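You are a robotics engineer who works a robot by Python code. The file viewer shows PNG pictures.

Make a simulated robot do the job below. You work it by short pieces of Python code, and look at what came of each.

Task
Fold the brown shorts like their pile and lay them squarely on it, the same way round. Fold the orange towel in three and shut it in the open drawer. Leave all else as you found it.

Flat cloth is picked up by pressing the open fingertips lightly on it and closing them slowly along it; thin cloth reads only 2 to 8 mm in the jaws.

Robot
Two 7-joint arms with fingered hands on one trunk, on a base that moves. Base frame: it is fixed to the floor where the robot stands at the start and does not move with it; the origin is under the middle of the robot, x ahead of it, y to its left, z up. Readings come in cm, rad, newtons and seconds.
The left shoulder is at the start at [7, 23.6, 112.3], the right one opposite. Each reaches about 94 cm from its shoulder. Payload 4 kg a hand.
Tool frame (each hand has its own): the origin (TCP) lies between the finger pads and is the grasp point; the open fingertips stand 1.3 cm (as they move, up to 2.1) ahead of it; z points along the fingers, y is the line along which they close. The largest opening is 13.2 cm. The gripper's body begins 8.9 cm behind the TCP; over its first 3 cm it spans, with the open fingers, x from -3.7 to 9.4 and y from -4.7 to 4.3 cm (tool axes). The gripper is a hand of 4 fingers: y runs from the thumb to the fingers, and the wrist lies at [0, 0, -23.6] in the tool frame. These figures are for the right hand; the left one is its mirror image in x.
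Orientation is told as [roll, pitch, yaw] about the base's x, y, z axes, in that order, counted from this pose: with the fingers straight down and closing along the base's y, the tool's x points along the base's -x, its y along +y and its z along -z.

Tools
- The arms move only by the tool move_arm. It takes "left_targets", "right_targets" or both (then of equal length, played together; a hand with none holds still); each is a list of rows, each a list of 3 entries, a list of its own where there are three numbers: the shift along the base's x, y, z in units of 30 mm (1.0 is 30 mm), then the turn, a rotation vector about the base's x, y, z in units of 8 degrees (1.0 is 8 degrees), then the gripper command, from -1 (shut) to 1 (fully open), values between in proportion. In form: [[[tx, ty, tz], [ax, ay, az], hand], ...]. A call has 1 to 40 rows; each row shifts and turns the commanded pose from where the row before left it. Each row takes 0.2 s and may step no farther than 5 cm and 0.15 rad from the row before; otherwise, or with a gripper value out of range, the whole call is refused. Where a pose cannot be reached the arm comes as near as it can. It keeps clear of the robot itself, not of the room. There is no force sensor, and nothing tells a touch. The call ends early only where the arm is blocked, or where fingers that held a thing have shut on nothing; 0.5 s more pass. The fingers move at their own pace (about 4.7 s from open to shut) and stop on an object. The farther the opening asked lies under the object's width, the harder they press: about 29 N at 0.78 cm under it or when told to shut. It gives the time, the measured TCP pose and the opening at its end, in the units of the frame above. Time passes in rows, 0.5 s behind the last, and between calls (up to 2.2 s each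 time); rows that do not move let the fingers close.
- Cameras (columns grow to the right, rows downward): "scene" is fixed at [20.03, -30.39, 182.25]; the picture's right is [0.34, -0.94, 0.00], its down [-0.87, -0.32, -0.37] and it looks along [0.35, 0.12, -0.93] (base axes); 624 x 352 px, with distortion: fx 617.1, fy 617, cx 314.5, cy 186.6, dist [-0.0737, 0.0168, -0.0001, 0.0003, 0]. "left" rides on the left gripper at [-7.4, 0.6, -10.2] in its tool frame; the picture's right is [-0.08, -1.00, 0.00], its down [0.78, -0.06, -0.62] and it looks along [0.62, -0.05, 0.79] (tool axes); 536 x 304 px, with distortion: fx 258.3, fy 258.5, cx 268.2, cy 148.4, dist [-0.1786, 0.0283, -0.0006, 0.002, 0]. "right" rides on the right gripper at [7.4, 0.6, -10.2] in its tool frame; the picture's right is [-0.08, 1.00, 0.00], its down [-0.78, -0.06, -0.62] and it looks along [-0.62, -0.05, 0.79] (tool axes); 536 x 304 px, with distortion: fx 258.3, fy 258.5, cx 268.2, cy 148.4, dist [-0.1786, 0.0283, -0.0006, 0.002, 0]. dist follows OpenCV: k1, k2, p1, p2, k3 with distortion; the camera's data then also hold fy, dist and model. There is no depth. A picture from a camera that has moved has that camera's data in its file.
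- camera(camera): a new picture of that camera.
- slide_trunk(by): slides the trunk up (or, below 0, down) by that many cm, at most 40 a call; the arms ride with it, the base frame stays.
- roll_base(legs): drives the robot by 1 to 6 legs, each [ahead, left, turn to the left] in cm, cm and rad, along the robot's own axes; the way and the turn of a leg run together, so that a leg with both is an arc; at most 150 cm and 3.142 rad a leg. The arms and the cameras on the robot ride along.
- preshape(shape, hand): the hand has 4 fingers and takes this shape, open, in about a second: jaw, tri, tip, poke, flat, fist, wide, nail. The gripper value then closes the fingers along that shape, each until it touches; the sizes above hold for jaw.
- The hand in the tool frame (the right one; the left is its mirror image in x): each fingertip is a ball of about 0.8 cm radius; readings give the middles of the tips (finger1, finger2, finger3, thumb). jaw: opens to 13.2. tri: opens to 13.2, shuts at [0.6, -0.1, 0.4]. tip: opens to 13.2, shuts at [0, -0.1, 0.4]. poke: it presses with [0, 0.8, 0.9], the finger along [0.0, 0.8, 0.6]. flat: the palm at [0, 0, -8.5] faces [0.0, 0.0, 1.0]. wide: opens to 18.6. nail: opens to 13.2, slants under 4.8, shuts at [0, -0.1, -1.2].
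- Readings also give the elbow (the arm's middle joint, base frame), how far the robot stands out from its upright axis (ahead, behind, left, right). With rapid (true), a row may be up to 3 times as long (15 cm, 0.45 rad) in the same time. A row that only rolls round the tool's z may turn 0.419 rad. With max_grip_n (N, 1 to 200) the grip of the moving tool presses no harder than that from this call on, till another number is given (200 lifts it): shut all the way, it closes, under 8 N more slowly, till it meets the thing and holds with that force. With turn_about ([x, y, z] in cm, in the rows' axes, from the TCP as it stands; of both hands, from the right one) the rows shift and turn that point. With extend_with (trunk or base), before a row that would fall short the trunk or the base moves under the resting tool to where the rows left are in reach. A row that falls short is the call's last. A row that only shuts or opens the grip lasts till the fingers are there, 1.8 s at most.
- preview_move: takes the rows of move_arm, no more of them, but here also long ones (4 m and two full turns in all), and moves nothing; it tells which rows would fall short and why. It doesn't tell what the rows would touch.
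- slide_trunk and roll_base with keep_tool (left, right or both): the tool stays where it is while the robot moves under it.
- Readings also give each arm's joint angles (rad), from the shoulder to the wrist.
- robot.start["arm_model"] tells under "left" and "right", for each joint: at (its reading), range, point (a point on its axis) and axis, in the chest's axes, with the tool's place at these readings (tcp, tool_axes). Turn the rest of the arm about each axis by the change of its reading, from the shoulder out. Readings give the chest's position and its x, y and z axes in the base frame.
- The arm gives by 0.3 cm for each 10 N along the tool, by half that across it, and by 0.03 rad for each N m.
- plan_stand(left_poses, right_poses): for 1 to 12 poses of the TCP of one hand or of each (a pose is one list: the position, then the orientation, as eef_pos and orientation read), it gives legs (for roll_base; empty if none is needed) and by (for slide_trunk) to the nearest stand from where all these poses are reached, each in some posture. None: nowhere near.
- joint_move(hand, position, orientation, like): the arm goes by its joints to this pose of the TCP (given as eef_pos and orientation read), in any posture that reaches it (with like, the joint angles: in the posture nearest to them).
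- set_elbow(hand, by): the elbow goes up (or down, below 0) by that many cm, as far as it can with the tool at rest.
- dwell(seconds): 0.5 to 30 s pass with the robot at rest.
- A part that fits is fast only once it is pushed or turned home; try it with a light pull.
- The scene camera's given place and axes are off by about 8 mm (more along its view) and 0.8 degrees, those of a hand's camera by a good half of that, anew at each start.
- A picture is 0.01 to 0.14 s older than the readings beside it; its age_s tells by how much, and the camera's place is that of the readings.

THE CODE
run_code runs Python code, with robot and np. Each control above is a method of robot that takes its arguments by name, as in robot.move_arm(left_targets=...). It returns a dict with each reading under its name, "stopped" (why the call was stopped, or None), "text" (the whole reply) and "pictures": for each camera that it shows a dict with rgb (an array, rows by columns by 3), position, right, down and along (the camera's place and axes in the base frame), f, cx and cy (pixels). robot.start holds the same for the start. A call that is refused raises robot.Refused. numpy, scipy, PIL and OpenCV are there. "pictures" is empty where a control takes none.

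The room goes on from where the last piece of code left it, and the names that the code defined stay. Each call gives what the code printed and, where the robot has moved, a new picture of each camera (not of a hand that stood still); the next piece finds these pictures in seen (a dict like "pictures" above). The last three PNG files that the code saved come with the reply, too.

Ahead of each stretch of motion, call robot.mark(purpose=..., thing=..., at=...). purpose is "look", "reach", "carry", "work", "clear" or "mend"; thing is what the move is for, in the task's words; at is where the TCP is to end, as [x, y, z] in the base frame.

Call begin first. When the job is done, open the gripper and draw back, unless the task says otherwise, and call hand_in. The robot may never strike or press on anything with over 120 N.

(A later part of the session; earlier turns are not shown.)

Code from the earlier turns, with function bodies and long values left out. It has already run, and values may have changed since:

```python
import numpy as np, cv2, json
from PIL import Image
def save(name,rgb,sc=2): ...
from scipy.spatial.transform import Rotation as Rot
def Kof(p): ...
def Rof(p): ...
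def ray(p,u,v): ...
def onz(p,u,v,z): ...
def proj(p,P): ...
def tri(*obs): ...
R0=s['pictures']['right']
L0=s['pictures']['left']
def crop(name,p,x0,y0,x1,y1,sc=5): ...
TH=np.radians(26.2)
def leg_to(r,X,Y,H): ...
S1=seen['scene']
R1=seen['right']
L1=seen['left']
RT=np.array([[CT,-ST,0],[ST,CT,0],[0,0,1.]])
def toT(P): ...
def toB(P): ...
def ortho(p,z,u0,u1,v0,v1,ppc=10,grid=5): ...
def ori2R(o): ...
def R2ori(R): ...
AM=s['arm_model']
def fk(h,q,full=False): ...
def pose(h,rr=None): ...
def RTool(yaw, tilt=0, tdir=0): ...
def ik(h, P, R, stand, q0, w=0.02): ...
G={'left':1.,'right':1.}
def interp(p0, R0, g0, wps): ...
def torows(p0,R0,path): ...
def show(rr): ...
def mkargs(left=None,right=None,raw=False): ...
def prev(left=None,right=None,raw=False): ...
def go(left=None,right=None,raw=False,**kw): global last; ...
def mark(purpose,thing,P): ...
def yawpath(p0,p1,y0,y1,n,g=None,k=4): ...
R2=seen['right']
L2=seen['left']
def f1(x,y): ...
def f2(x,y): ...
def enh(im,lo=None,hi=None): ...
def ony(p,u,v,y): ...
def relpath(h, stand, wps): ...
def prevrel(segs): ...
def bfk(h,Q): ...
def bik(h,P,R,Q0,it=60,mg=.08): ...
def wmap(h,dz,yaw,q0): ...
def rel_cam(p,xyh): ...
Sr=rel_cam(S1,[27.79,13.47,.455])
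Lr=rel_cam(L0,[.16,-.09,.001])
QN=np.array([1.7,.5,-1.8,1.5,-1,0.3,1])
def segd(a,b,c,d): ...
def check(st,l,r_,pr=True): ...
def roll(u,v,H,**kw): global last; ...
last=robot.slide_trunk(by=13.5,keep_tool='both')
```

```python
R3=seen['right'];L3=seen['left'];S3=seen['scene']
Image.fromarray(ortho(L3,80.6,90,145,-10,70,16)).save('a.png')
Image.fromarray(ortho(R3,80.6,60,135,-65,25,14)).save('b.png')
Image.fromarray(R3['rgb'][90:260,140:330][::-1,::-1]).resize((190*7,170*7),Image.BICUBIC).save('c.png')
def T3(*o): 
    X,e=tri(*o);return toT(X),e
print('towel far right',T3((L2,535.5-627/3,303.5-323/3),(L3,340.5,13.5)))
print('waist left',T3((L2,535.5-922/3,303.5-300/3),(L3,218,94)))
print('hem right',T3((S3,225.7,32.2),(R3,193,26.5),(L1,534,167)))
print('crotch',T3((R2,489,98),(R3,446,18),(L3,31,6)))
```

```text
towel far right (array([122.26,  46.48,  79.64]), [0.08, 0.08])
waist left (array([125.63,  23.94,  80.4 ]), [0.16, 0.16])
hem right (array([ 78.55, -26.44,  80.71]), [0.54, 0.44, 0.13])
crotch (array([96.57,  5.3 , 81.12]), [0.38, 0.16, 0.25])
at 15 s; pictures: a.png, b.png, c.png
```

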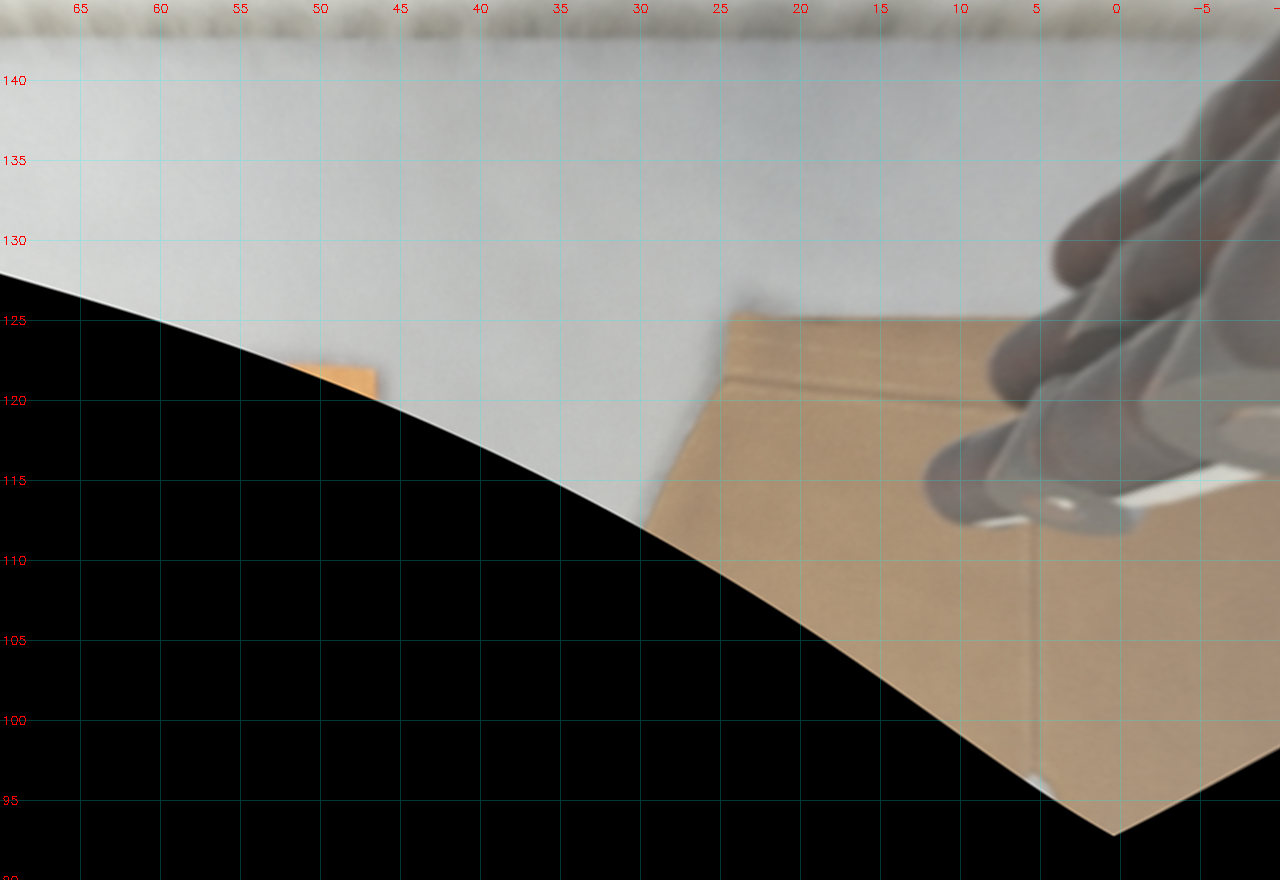

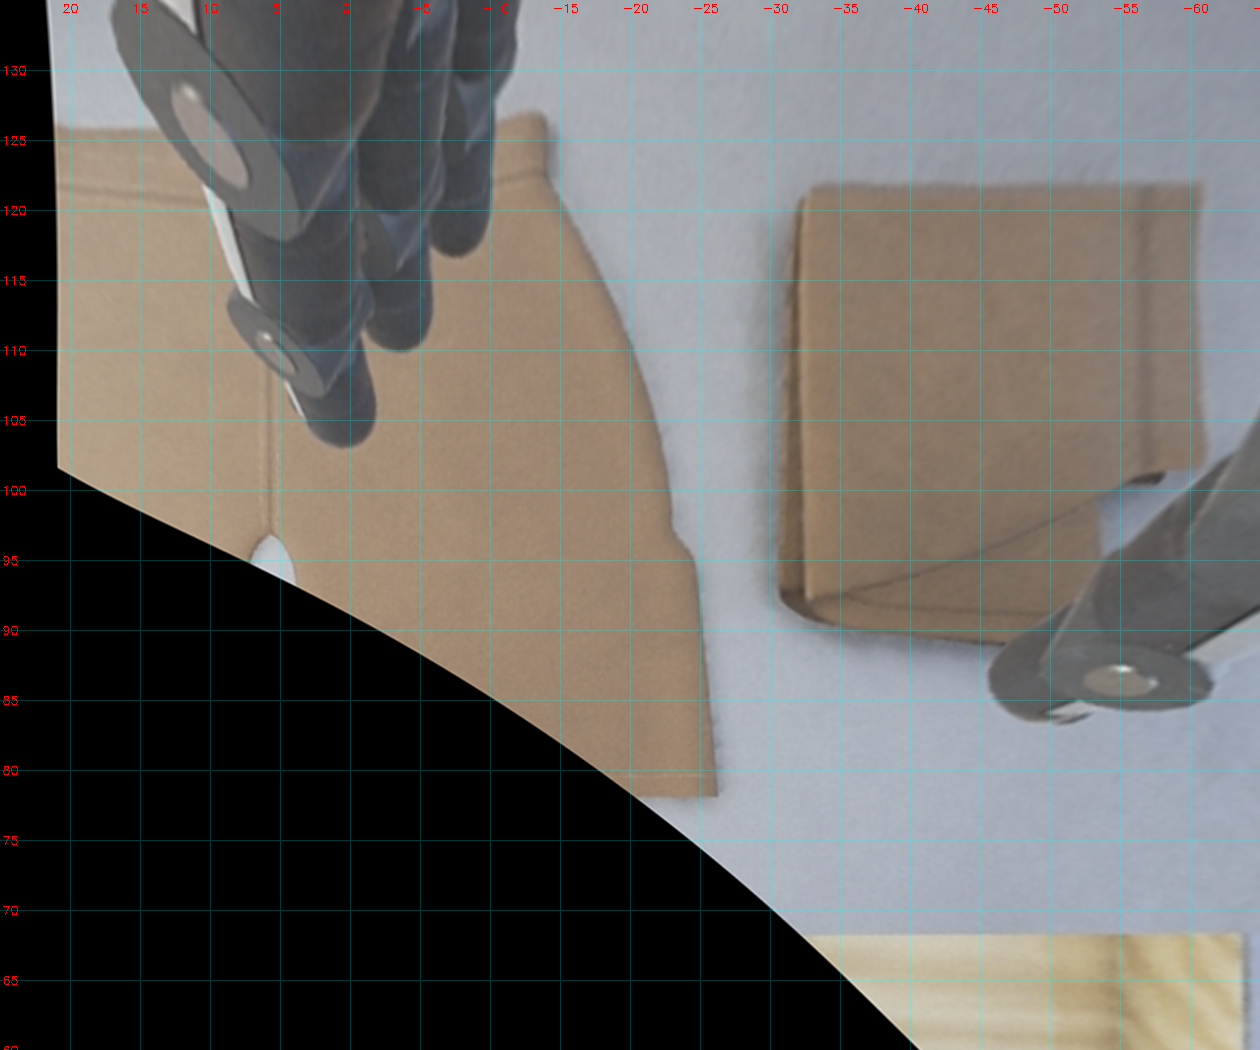

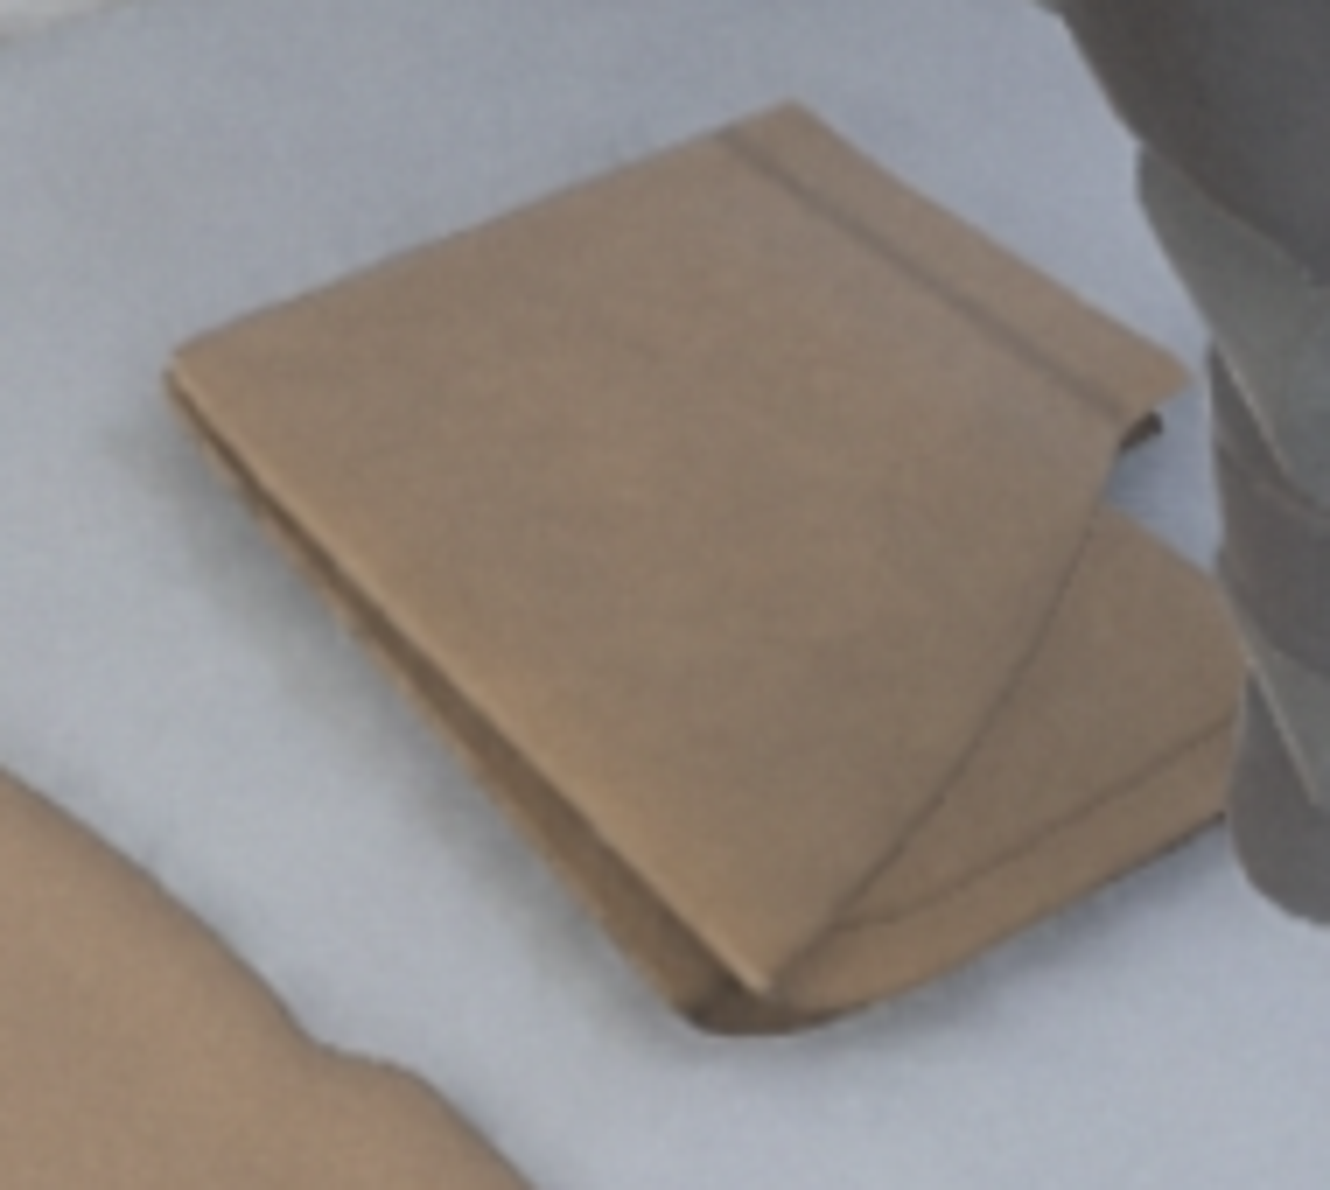

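```python
def stand():
    x,y,hd=last['robot x, y, heading'];b=toT([x,y,0]);return (round(b[0],2),round(b[1],2),round(float(np.degrees(hd-TH)),2),last['chest position'][2])
res=check(stand(),([120,23.5,92],RTool(180)),([83.5,32,91],RTool(0)))
def jmove(h,P,R,like):
    global last
    rr=robot.joint_move(hand=h,position=[float(x) for x in toB(P)],orientation=[float(x) for x in R2ori(RT@R)],like=[float(x) for x in like]);last=rr;show(rr);return rr
mark('reach','brown shorts, left hem corner',[83.5,32,91])
r=jmove('right',[83.5,32,91],RTool(0),res['right'][0])
```

```text
(np.float64(56.14), np.float64(38.23), -30.15, 125.69)  l rel [ 63.  19. -34.] q [ 1.77  0.39 -2.06  1.26 -1.23  0.31  1.4 ] e 0.0 | r rel [ 27.   8. -35.] q [ 1.86 -0.19 -1.88  2.1  -1.11  0.08  1.73] e 0.0 | gap 22
t 21.4 stopped None
left [118.79  36.76 109.08] ori [  0.    -0.11 149.93] w 13.18 q [ 2.42  0.63 -2.44  1.7  -1.2   0.6   0.89] elb [101.58  60.58 146.1 ]
   tips [[-2.42, 7.4, 0.48], [-0.01, 7.4, 0.5], [2.36, 7.39, 0.54], [0.01, -7.6, 0.39]]
right [83.48 32.02 91.  ] ori [-0.11  0.   -0.07] w 13.18 q [ 1.84 -0.2  -1.86  2.09 -1.15  0.06  1.74] elb [ 83.05   6.17 133.81]
   tips [[2.31, 7.35, 0.45], [-0.02, 7.39, 0.44], [-2.27, 7.38, 0.55], [-0.02, -7.44, 0.42]]
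base [56.14 38.24] -30.2 chest z 125.8
at 21 s; pictures: scene, right
```

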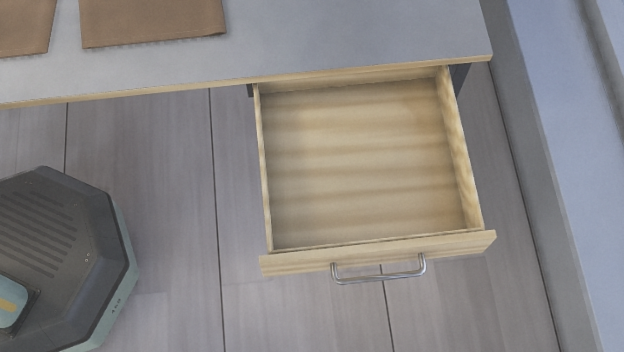

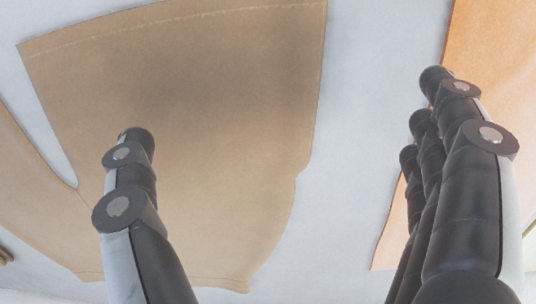

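```python
R4=seen['right']
print('hem L outer',toT(onz(R4,328,0,80.5)),toT(onz(R4,320,60,80.5)),'inner',toT(onz(R4,16,45,80.5)),T3((R4,16,45),(L1,253,151),(S1,47.2,52.2)))
def gw(w): return 2*w/13.2-1
Lw=[([119.5,26,96],RTool(170),gw(9),7),([120.8,22.6,85],RTool(180),gw(4.6),9)]
Rw=[([83.2,32.4,89],RTool(0),gw(9),7),([82.6,33.6,85],RTool(0),gw(4.6),9)]
_=prev(Lw,Rw)
if 'every row' in _['text']:
    mark('reach','brown shorts, left waist and hem corners',[120.8,22.6,85])
    r=go(Lw,Rw)
```

```text
hem L outer [78.75 36.88 80.5 ] [83.42 36.35 80.5 ] inner [77.88  8.3  80.5 ] (array([78.29,  8.37, 80.68]), [0.42, 0.36, 0.39])
every row is in reach
left fingertips at the last pose, as now bent (base frame): [[99.6, 65.8, 84.5], [101.7, 66.8, 84.5], [103.8, 67.8, 84.5], [95.1, 80.3, 84.6]]
right fingertips at the last pose, as now bent (base frame): [[54.0, 72.2, 84.5], [56.0, 73.2, 84.5], [58.1, 74.3, 84.5], [62.6, 59.9, 84.6]]
t 25.1 stopped None
left [120.75  22.6   84.97] ori [   0.      0.   -179.92] w 4.37 q [ 1.71  0.33 -2.21  1.2  -1.05  0.33  1.45] elb [107.19  45.47 128.5 ]
   tips [[-2.3, 2.97, 0.47], [0.03, 2.89, 0.51], [2.29, 2.91, 0.54], [0.01, -3.06, 0.38]]
right [82.57 33.64 85.06] ori [ 0.    0.   -0.25] w 4.4 q [ 1.72 -0.28 -1.97  2.02 -1.11 -0.06  1.74] elb [ 84.26   8.58 129.23]
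   tips [[2.3, 2.88, 0.52], [-0.01, 3.0, 0.58], [-2.27, 2.86, 0.51], [0.02, -3.14, 0.23]]
base [56.14 38.24] -30.2 chest z 125.54
["left joints allow a turn about the tool's z of: [4.538, -1.745]", "right joints allow a turn about the tool's z of: [1.222, -1.92]"]
at 25 s; pictures: scene, right, left
```

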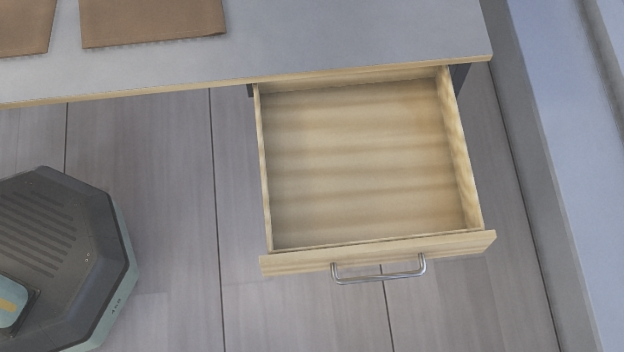

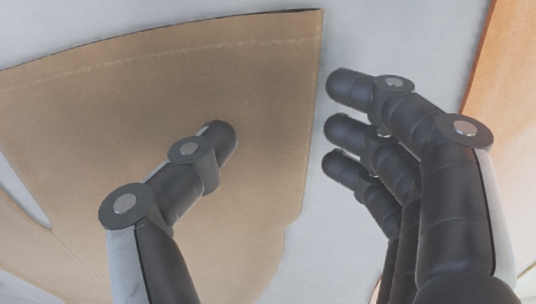

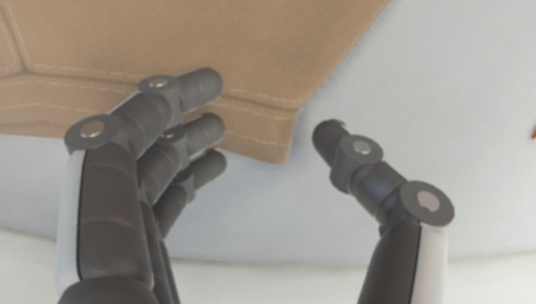

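```python
R5=seen['right'];L5=seen['left']
def tipsT(h,rr=None):
    rr=rr or last;p,R=pose(h,rr);return p+np.array(rr[h+'_fingertips'])@R.T
def overlay(p,h,name,sc=3,z=80.4):
    im=cv2.resize(p['rgb'],None,fx=sc,fy=sc,interpolation=cv2.INTER_CUBIC)
    for t in tipsT(h):
        q=proj(p,toB(t))[0];d=np.linalg.norm(toB(t)-p['position']);cv2.circle(im,tuple(int((x+.5)*sc) for x in q),int(.8/d*258*sc),(0,255,0),1)
        q=proj(p,toB([t[0],t[1],z]))[0];cv2.circle(im,tuple(int((x+.5)*sc) for x in q),5,(255,0,0),2)
    Image.fromarray(im).save(name)
overlay(R5,'right','a.png');overlay(L5,'left','b.png')
print(tipsT('right'),tipsT('left'))
print('waist corner',T3((L3,218,94),(L5,286,163)),'band',T3((L3,209.5,69),(L5,299,109)))
print('hem corner',T3((R5,323,9),(L1,12,140)))
print('crotch',T3((R5,50,228),(R4,78,187),(R3,446,18),(R2,489,98)))
```

```text
[[80.28 36.53 84.54]
 [82.59 36.64 84.48]
 [84.85 36.49 84.55]
 [82.53 30.5  84.83]] [[118.46  19.63  84.5 ]
 [120.79  19.71  84.46]
 [123.05  19.69  84.43]
 [120.76  25.66  84.59]]
waist corner (array([125.45,  24.27,  81.11]), [0.17, 0.17]) band (array([121.61,  24.8 ,  79.78]), [0.28, 0.28])
hem corner (array([77.5 , 37.04, 80.12]), [0.11, 0.11])
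crotch (array([96.67,  5.67, 80.7 ]), [0.07, 0.1, 0.29, 0.28])
at 25 s; pictures: a.png, b.png
```

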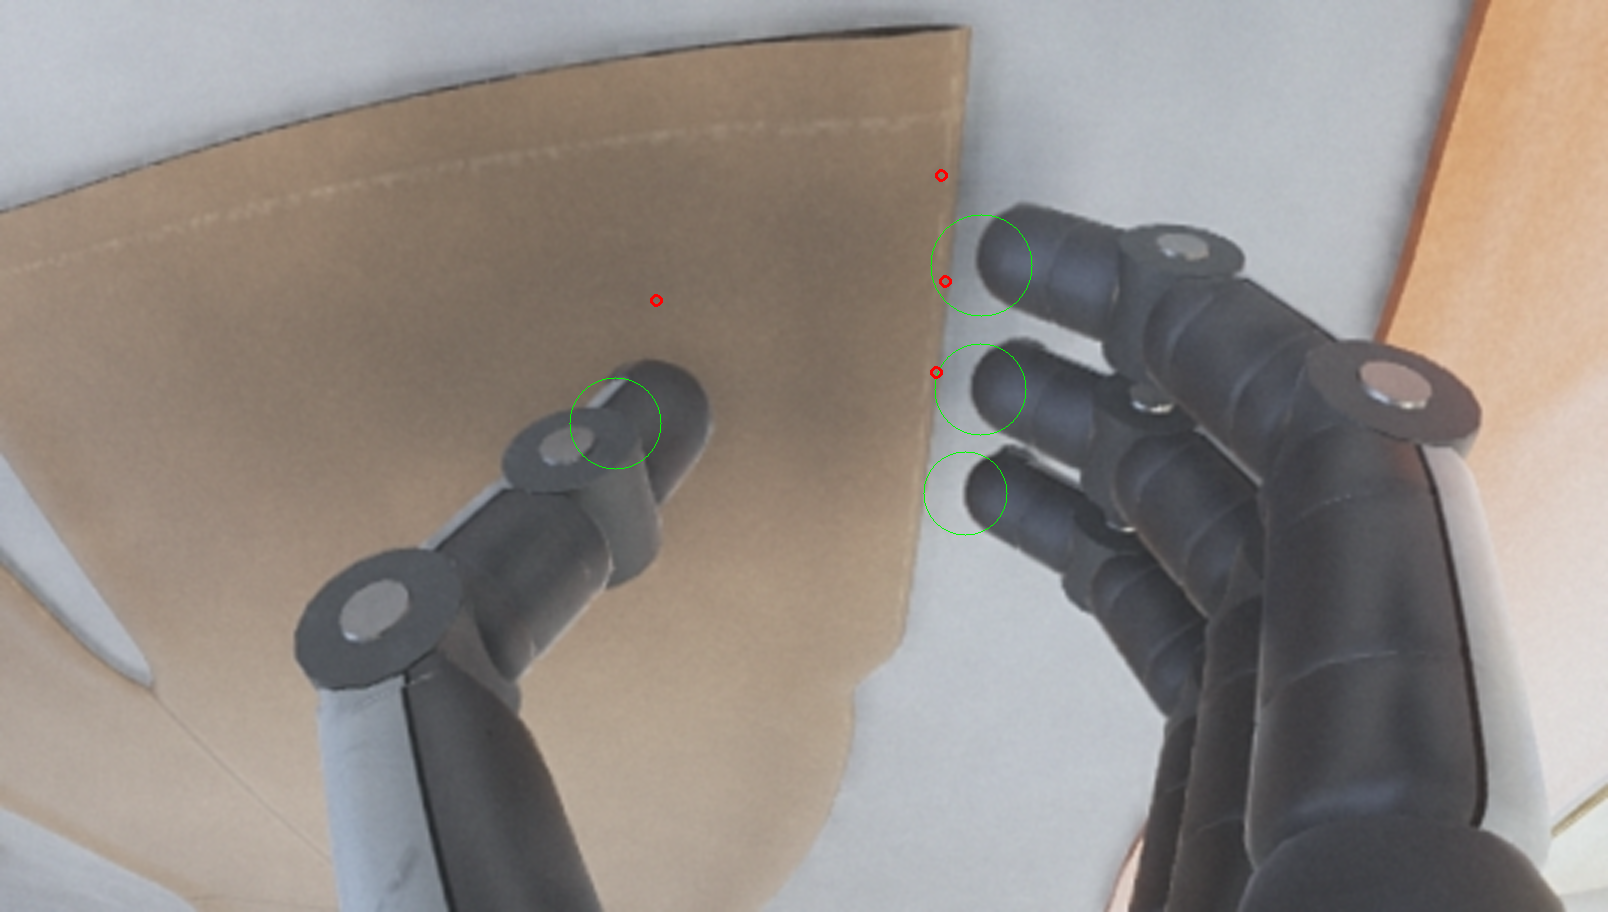

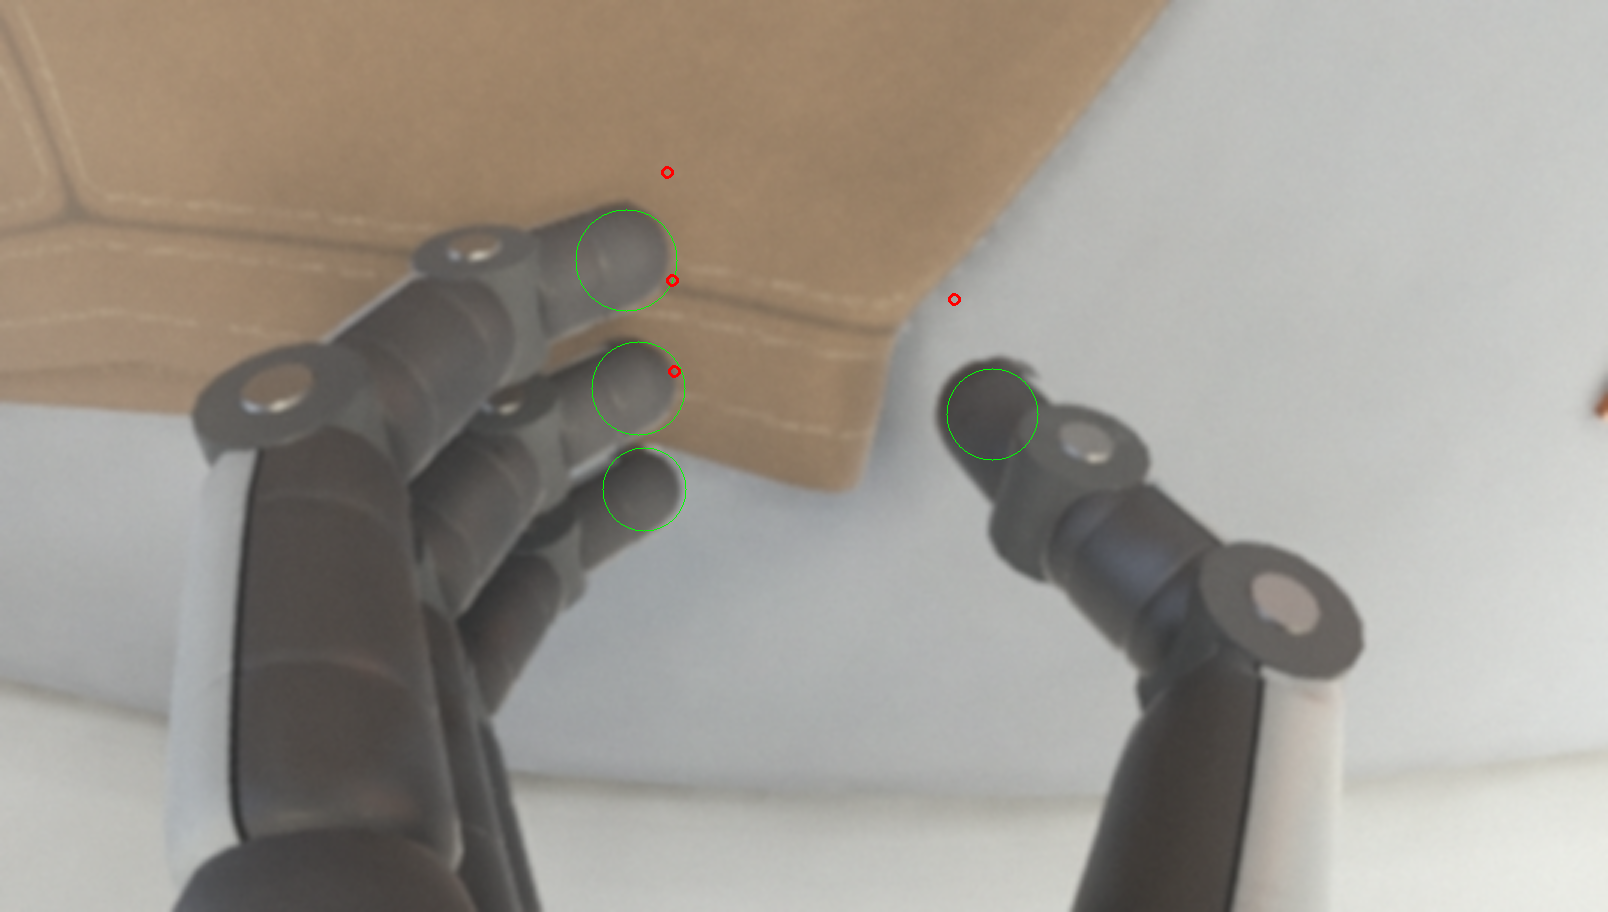

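```python
def fixR(p):
    if p.get('fixed'): return p
    q=dict(p);q['position']=np.array(p['position'])-0.62*np.array(p['right'])+0.1*np.array(p['down']);q['fixed']=True;return q
R0,R1,R2,R3,R4,R5=[fixR(x) for x in(R0,R1,R2,R3,R4,R5)]
mark('reach','brown shorts, left waist and hem corners',[121.5,22.5,81.3])
r=go([([121.5,22.5,82.3],RTool(180),None,3),([121.5,22.5,81.3],None,None,3)],[([82.2,33.7,82.3],RTool(0),None,3),([82.2,33.7,81.3],None,None,3)])
```

```text
t 26.8 stopped None
left [121.5   22.39  81.34] ori [   0.11    0.11 -179.98] w 4.53 q [ 1.6   0.3  -2.17  1.07 -1.05  0.29  1.37] elb [106.99  44.43 125.12]
   tips [[-2.28, 3.11, 0.53], [-0.03, 3.09, 0.48], [2.26, 2.99, 0.47], [0.02, -3.18, 0.35]]
right [82.27 33.65 81.6 ] ori [0.   0.   0.33] w 4.74 q [ 1.56 -0.26 -1.99  1.96 -1.19 -0.17  1.66] elb [ 84.24   7.92 123.98]
   tips [[2.36, 3.08, 0.54], [0.01, 3.08, 0.58], [-2.3, 3.07, 0.56], [0.04, -3.22, 0.3]]
base [56.14 38.24] -30.2 chest z 125.72
["left joints allow a turn about the tool's z of: [4.538, -1.92]", "right joints allow a turn about the tool's z of: [1.396, -4.712]"]
at 27 s; pictures: scene, right, left
```

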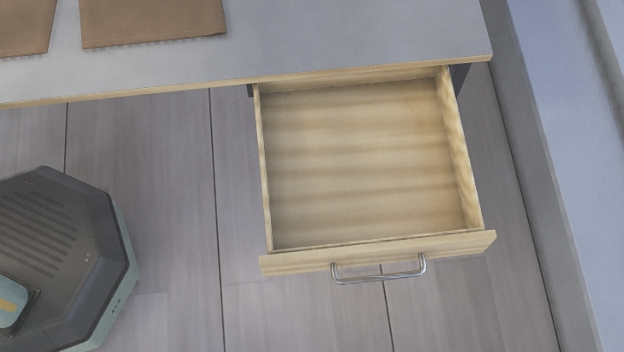

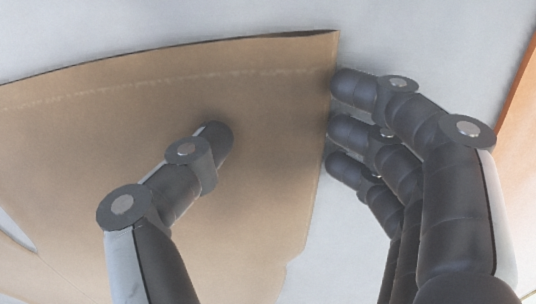

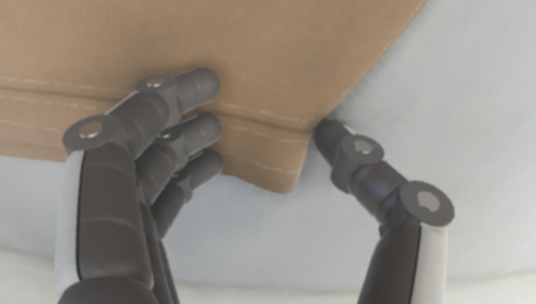

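```python
def dmove(l=None,r_=None):
    # relative waypoints: (dpos total from start, grip, nrows)
    out=[]
    for h,w in(('left',l),('right',r_)):
        p,R=pose(h);out.append(None if w is None else [(p+np.array(d,float),None,g,n) for d,g,n in w])
    return out
r=go(*dmove([([0,0,-.3],None,2)],None))
```

```text
t 27.6 stopped None
left [121.51  22.35  81.27] ori [   0.23    0.11 -179.98] w 4.56 q [ 1.6   0.3  -2.17  1.07 -1.05  0.29  1.37] elb [107.01  44.42 125.01]
   tips [[-2.28, 3.11, 0.53], [-0.03, 3.09, 0.48], [2.26, 2.99, 0.47], [0.02, -3.18, 0.35]]
right [82.27 33.63 81.65] ori [ 0.11 -0.11  0.33] w 4.5 q [ 1.56 -0.26 -1.99  1.96 -1.19 -0.17  1.66] elb [ 84.2    7.83 124.01]
   tips [[2.36, 3.08, 0.54], [0.01, 3.08, 0.58], [-2.3, 3.07, 0.56], [-0.01, -3.2, 0.34]]
base [56.14 38.23] -30.2 chest z 125.72
["left joints allow a turn about the tool's z of: [4.538, -1.92]"]
at 28 s; pictures: scene
```

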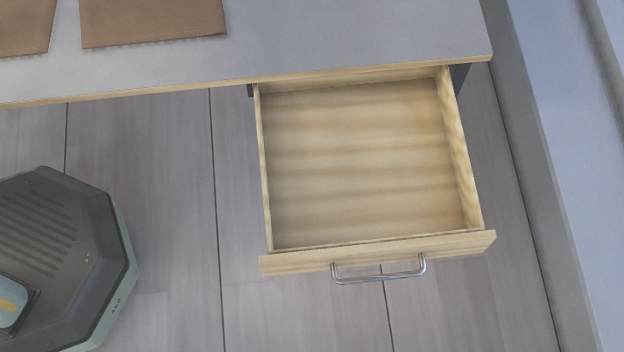

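```python
mark('work','brown shorts, pinch the left edge',[121.5,21.2,81.3])
w=[([0,-1.2,0],-1,11),([0,-1.2,0],-1,3)]
r=go(*dmove(w,w))
```

```text
t 30.9 stopped None
left [121.56  21.28  81.27] ori [   0.      0.11 -179.92] w 0.0 q [ 1.59  0.26 -2.17  1.01 -1.06  0.31  1.36] elb [106.5   43.21 124.6 ]
   tips [[-2.33, -0.61, -0.13], [0.0, 1.05, 0.51], [2.31, -0.55, -0.07], [0.04, 0.31, -0.32]]
right [82.15 32.51 81.51] ori [ 0.29 -0.11  0.33] w 0.71 q [ 1.56 -0.23 -2.    1.98 -1.18 -0.18  1.64] elb [ 84.03   6.56 124.  ]
   tips [[2.32, 0.24, 0.13], [0.05, 1.38, 0.41], [-2.26, 0.11, 0.09], [0.07, -0.26, -0.16]]
base [56.14 38.24] -30.2 chest z 125.7
["left joints allow a turn about the tool's z of: [4.538, -1.92]", "right joints allow a turn about the tool's z of: [1.396, -2.618]"]
at 31 s; pictures: scene, right, left
```

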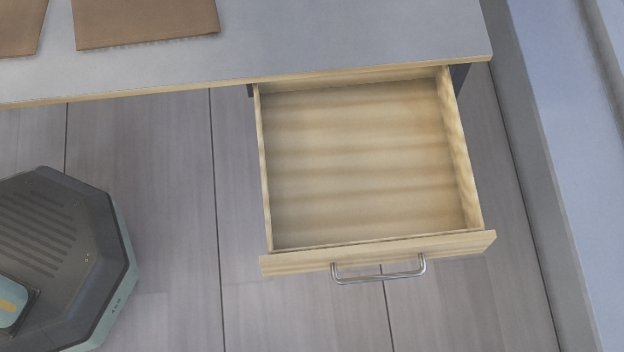

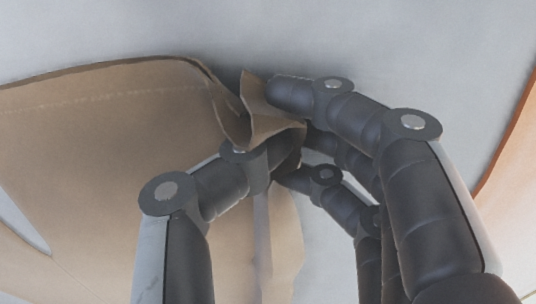

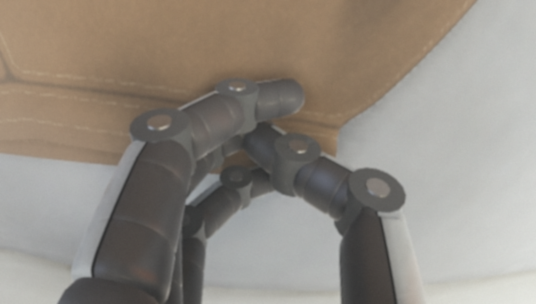

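```python
L6=seen['left'];R6=fixR(seen['right'])
crop('a.png',L6,130,40,420,240,5);crop('b.png',R6,130,30,420,260,5)
Image.fromarray(ortho(L6,80.5,108,132,5,37,35,grid=2)).save('c.png')
```

```text
at 31 s; pictures: a.png, b.png, c.png
```

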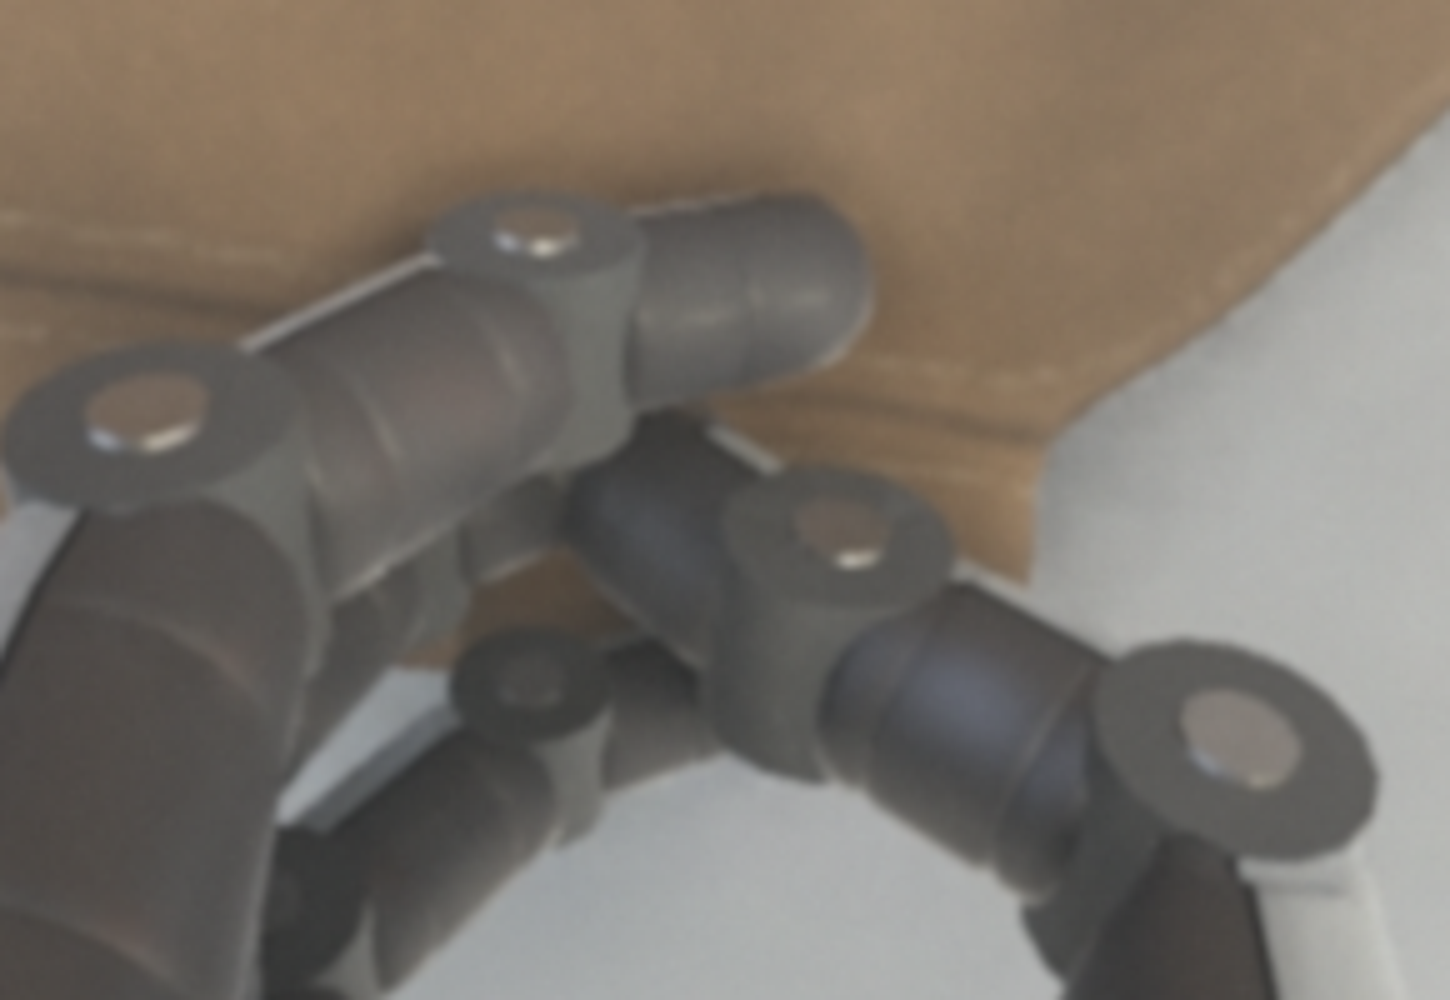

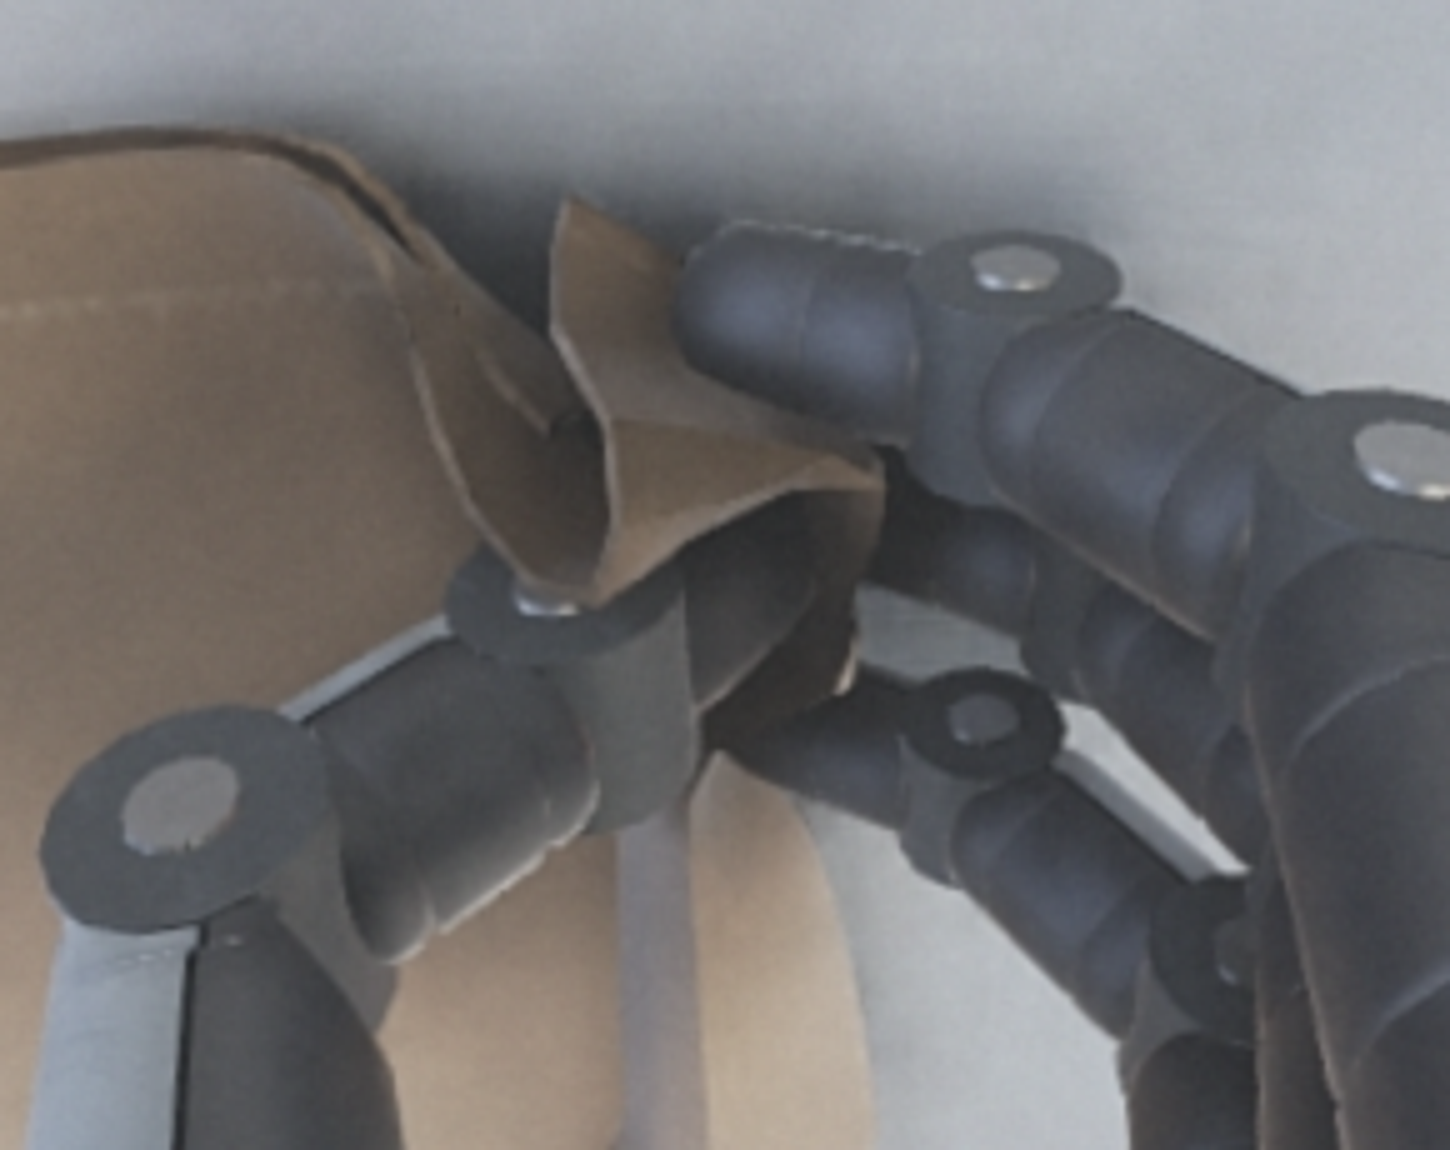

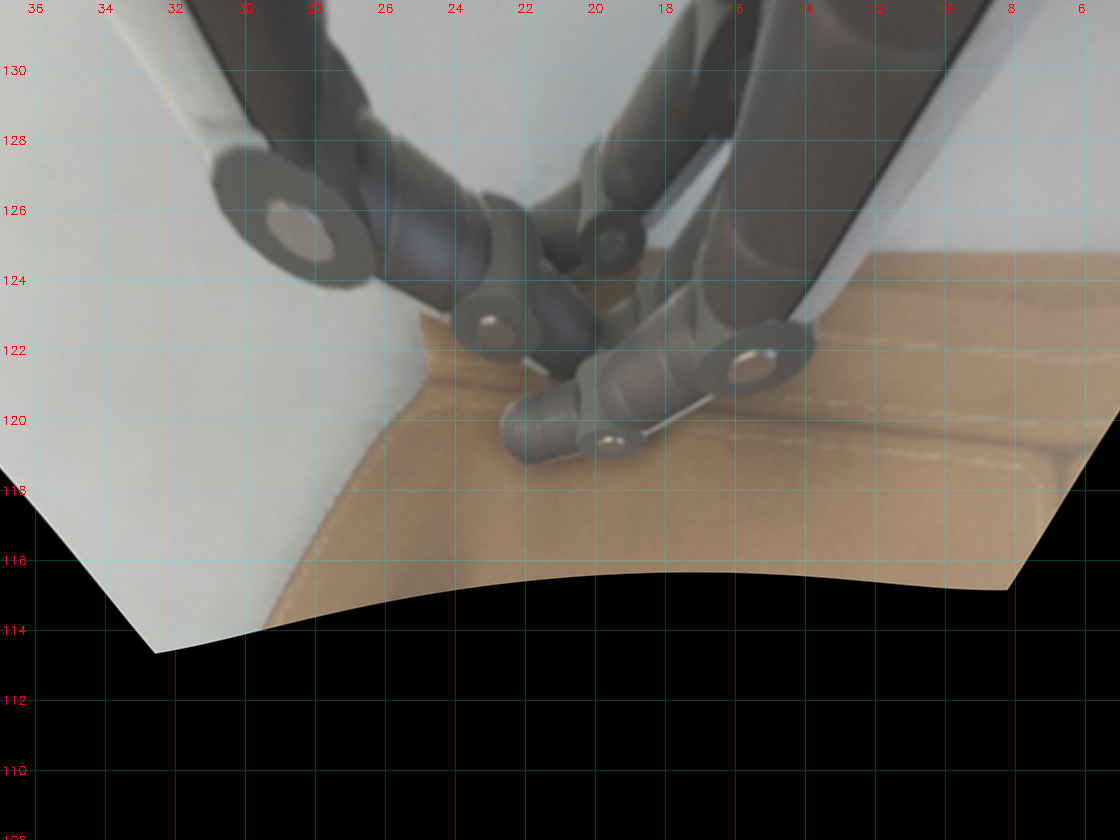

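```python
OFF={'left':np.array([0,0,-.24]),'right':np.array([.08,-.05,-.27])}
def cpose(h):
    p,R=pose(h);return p+OFF[h],R
def mkargs(left=None,right=None,raw=False):
    a={};paths={}
    for h,w in(('left',left),('right',right)):
        if w is not None:
            p,R=cpose(h);paths[h]=w if raw else interp(p,R,G[h],w)
    n=max(len(x) for x in paths.values())
    for h in paths:
        paths[h]=list(paths[h])+[paths[h][-1]]*(n-len(paths[h]));a[h+'_targets']=torows(*cpose(h),paths[h])
    return a,paths
def go(left=None,right=None,raw=False,**kw):
    global last
    a,paths=mkargs(left,right,raw);rr=robot.move_arm(**a,**kw);last=rr
    for h in paths:
        G[h]=paths[h][-1][2];d=paths[h][-1][0]-pose(h)[0]
        OFF[h]=d if (np.linalg.norm(d)<1.2 and not rr['stopped']) else np.zeros(3)
        print(h,'aim-measured',d)
    show(rr)
    extra=[l for l in rr['text'].split('\n') if not any(l.startswith(k) for k in('t:','left_','right_','trunk travel','robot x','stands out','chest ','left joints allow','right joints allow'))]
    if extra: print(extra)
    return rr
def dmove(l=None,r_=None):
    out=[]
    for h,w in(('left',l),('right',r_)):
        p,R=cpose(h);out.append(None if w is None else [(p+np.array(d,float),None,g,n) for d,g,n in w])
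    return out
RL=RTool(180,6,-90)
mark('mend','brown shorts, left waist corner',[121.2,21.9,80.9])
r=go([([121.5,21.4,82.6],None,None,2),([121.2,21.9,82.8],RL,gw(5),9),([121.2,21.9,82.0],None,None,2),([121.2,21.9,80.9],None,None,3)],None)
overlay(r['pictures']['left'],'left','a.png',z=80)
```

```text
left aim-measured [-0.07  0.07 -0.59]
t 34.4 stopped None
left [121.27  21.83  81.49] ori [   5.39   -0.11 -179.98] w 4.93 q [ 1.59  0.38 -2.11  1.15 -0.99  0.25  1.36] elb [107.7  47.2 124.8]
   tips [[-2.33, 3.28, 0.48], [0.02, 3.35, 0.48], [2.26, 3.37, 0.53], [0.01, -3.34, 0.26]]
right [82.15 32.5  81.54] ori [ 0.29 -0.17  0.33] w 0.59 q [ 1.56 -0.23 -2.    1.98 -1.18 -0.18  1.64] elb [ 84.03   6.56 124.  ]
   tips [[2.31, 0.05, 0.08], [0.0, 1.51, 0.45], [-2.3, 0.11, 0.13], [0.07, -0.26, -0.16]]
base [56.14 38.24] -30.2 chest z 125.73
Traceback (most recent call last):
  File "code25", line 33, in <module>
    overlay(r['pictures']['left'],'left','a.png',z=80)
            ~~~~~~~~~~~~~^^^^^^^^
KeyError: 'left'
at 34 s; pictures: scene, left
```

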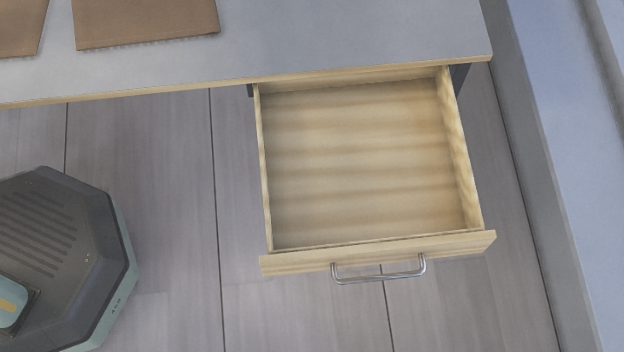

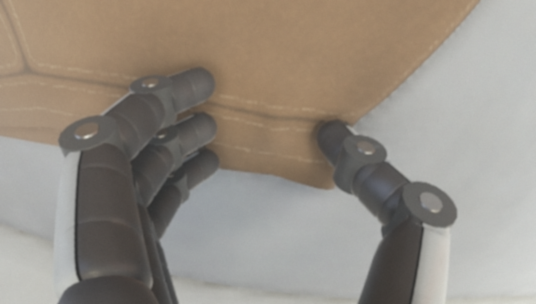

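```python
mark('work','brown shorts, pinch the left waist corner',[121.2,19.8,81.2])
r=go(*dmove([([0,0,.2],None,1),([0,-2.1,0.05],-1,12),([0,-2.1,0.05],-1,3)],None))
```

```text
left aim-measured [-0.01  0.07 -0.19]
t 37.7 stopped None
left [121.21  19.73  81.14] ori [  5.79  -0.17 179.9 ] w 0.87 q [ 1.57  0.33 -2.1   1.08 -0.99  0.27  1.36] elb [107.22  45.31 124.12]
   tips [[-2.32, 0.42, 0.19], [0.03, 1.55, 0.51], [2.29, 0.46, 0.25], [0.07, -0.56, -0.1]]
right [82.16 32.5  81.54] ori [ 0.29 -0.11  0.33] w 0.59 q [ 1.56 -0.23 -2.    1.98 -1.18 -0.18  1.64] elb [ 84.03   6.56 124.  ]
   tips [[2.31, 0.05, 0.08], [0.0, 1.51, 0.45], [-2.3, 0.11, 0.13], [0.07, -0.26, -0.16]]
base [56.14 38.24] -30.2 chest z 125.7
at 38 s; pictures: scene, left
```

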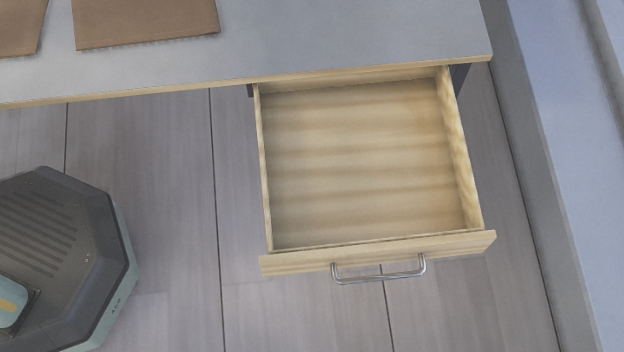

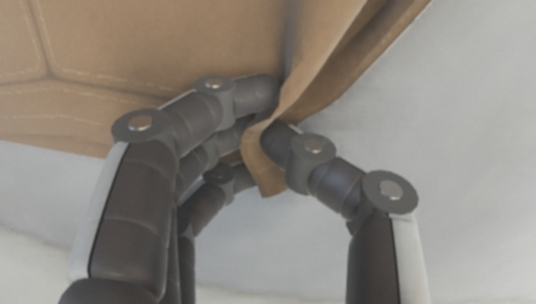

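```python
def RT2(yaw,tu=0,tv=0):
    # fingers leaning toward +u by tu and toward +v by tv (deg)
    t=np.hypot(tu,tv);return RTool(yaw,t,np.degrees(np.arctan2(tv,tu))) if t>1e-6 else RTool(yaw)
st0=stand();st1=(st0[0],st0[1]-22,st0[2],st0[3])
Fl=([121.2,17,88.3],RT2(180,3,0));Nl=([82.4,18,96],RT2(0,0,5))
Fe=([121.2,-8.3,83.3],RT2(180,18,20));Ne=([82.4,-20.5,83.3],RT2(0,0,25))
check(st0,Fl,Nl);check(st1,Fe,Ne)
print(prevrel([(st0,Fl,Nl),(st1,Fe,Ne)]))
Lw=[([121.2,19.2,84],RT2(180,0,-4),None,4),([121.2,18.2,86.5],None,None,4),(Fl[0],Fl[1],None,4)]
Rw=[([82.3,31,86],None,None,4),([82.3,26,92],None,None,4),(Nl[0],Nl[1],None,4)]
_=prev(Lw,Rw)
if 'every row' in _['text']:
    mark('work','brown shorts, fold left half over the right',Fl[0])
    r=go(Lw,Rw)
```

```text
(np.float64(56.14), np.float64(38.24), -30.15, 125.7)  l rel [ 67.  14. -37.] q [ 1.63  0.18 -2.01  0.93 -1.24  0.26  1.32] e 0.0 | r rel [ 33.  -4. -30.] q [ 1.95  0.36 -1.91  2.33 -1.1   0.14  1.41] e 0.0 | gap 32
(np.float64(56.14), np.float64(16.240000000000002), -30.15, 125.7)  l rel [ 69.  11. -42.] q [ 1.46 -0.32 -2.49  0.41 -1.31  0.35  1.36] e 1.9 | r rel [ 41. -19. -42.] q [ 1.39  0.93 -1.77  1.87 -1.1   0.2   0.39] e 0.0 | gap 30
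left hand would fall short: row 2 (row 2: joint 3 at its end (1 is at the shoulder); short by 1.2 cm and 0.087 rad; another posture of the arm reaches the last pose; with extend_with the robot looks for a place from which the rows are in reach)
every row is in reach
left fingertips at the last pose, as now bent (base frame): [[99.5, 67.3, 88.0], [102.0, 67.4, 87.8], [103.6, 69.2, 88.2], [101.1, 69.1, 88.4]]
right fingertips at the last pose, as now bent (base frame): [[63.9, 51.6, 95.9], [65.3, 53.9, 95.7], [68.0, 53.6, 95.9], [66.1, 52.2, 96.1]]
left aim-measured [-0.06  0.12  0.03]
right aim-measured [0.02 0.08 0.01]
t 40.7 stopped None
left [121.26  16.88  88.27] ori [  0.     2.86 179.79] w 0.43 q [ 1.7   0.19 -2.13  1.03 -1.15  0.33  1.41] elb [105.5   40.93 128.62]
   tips [[-2.28, 0.23, 0.2], [0.05, 1.49, 0.58], [2.22, -0.07, 0.11], [0.0, -0.33, 0.03]]
right [82.38 17.92 95.99] ori [4.58 0.34 0.21] w 0.0 q [ 1.9   0.36 -1.83  2.33 -1.18  0.14  1.44] elb [ 73.09  -9.99 135.59]
   tips [[2.33, -0.54, -0.1], [0.11, 1.67, 0.7], [-2.26, -0.28, 0.12], [-0.1, 0.05, -0.13]]
base [56.14 38.23] -30.2 chest z 125.64
at 41 s; pictures: scene, right, left
```

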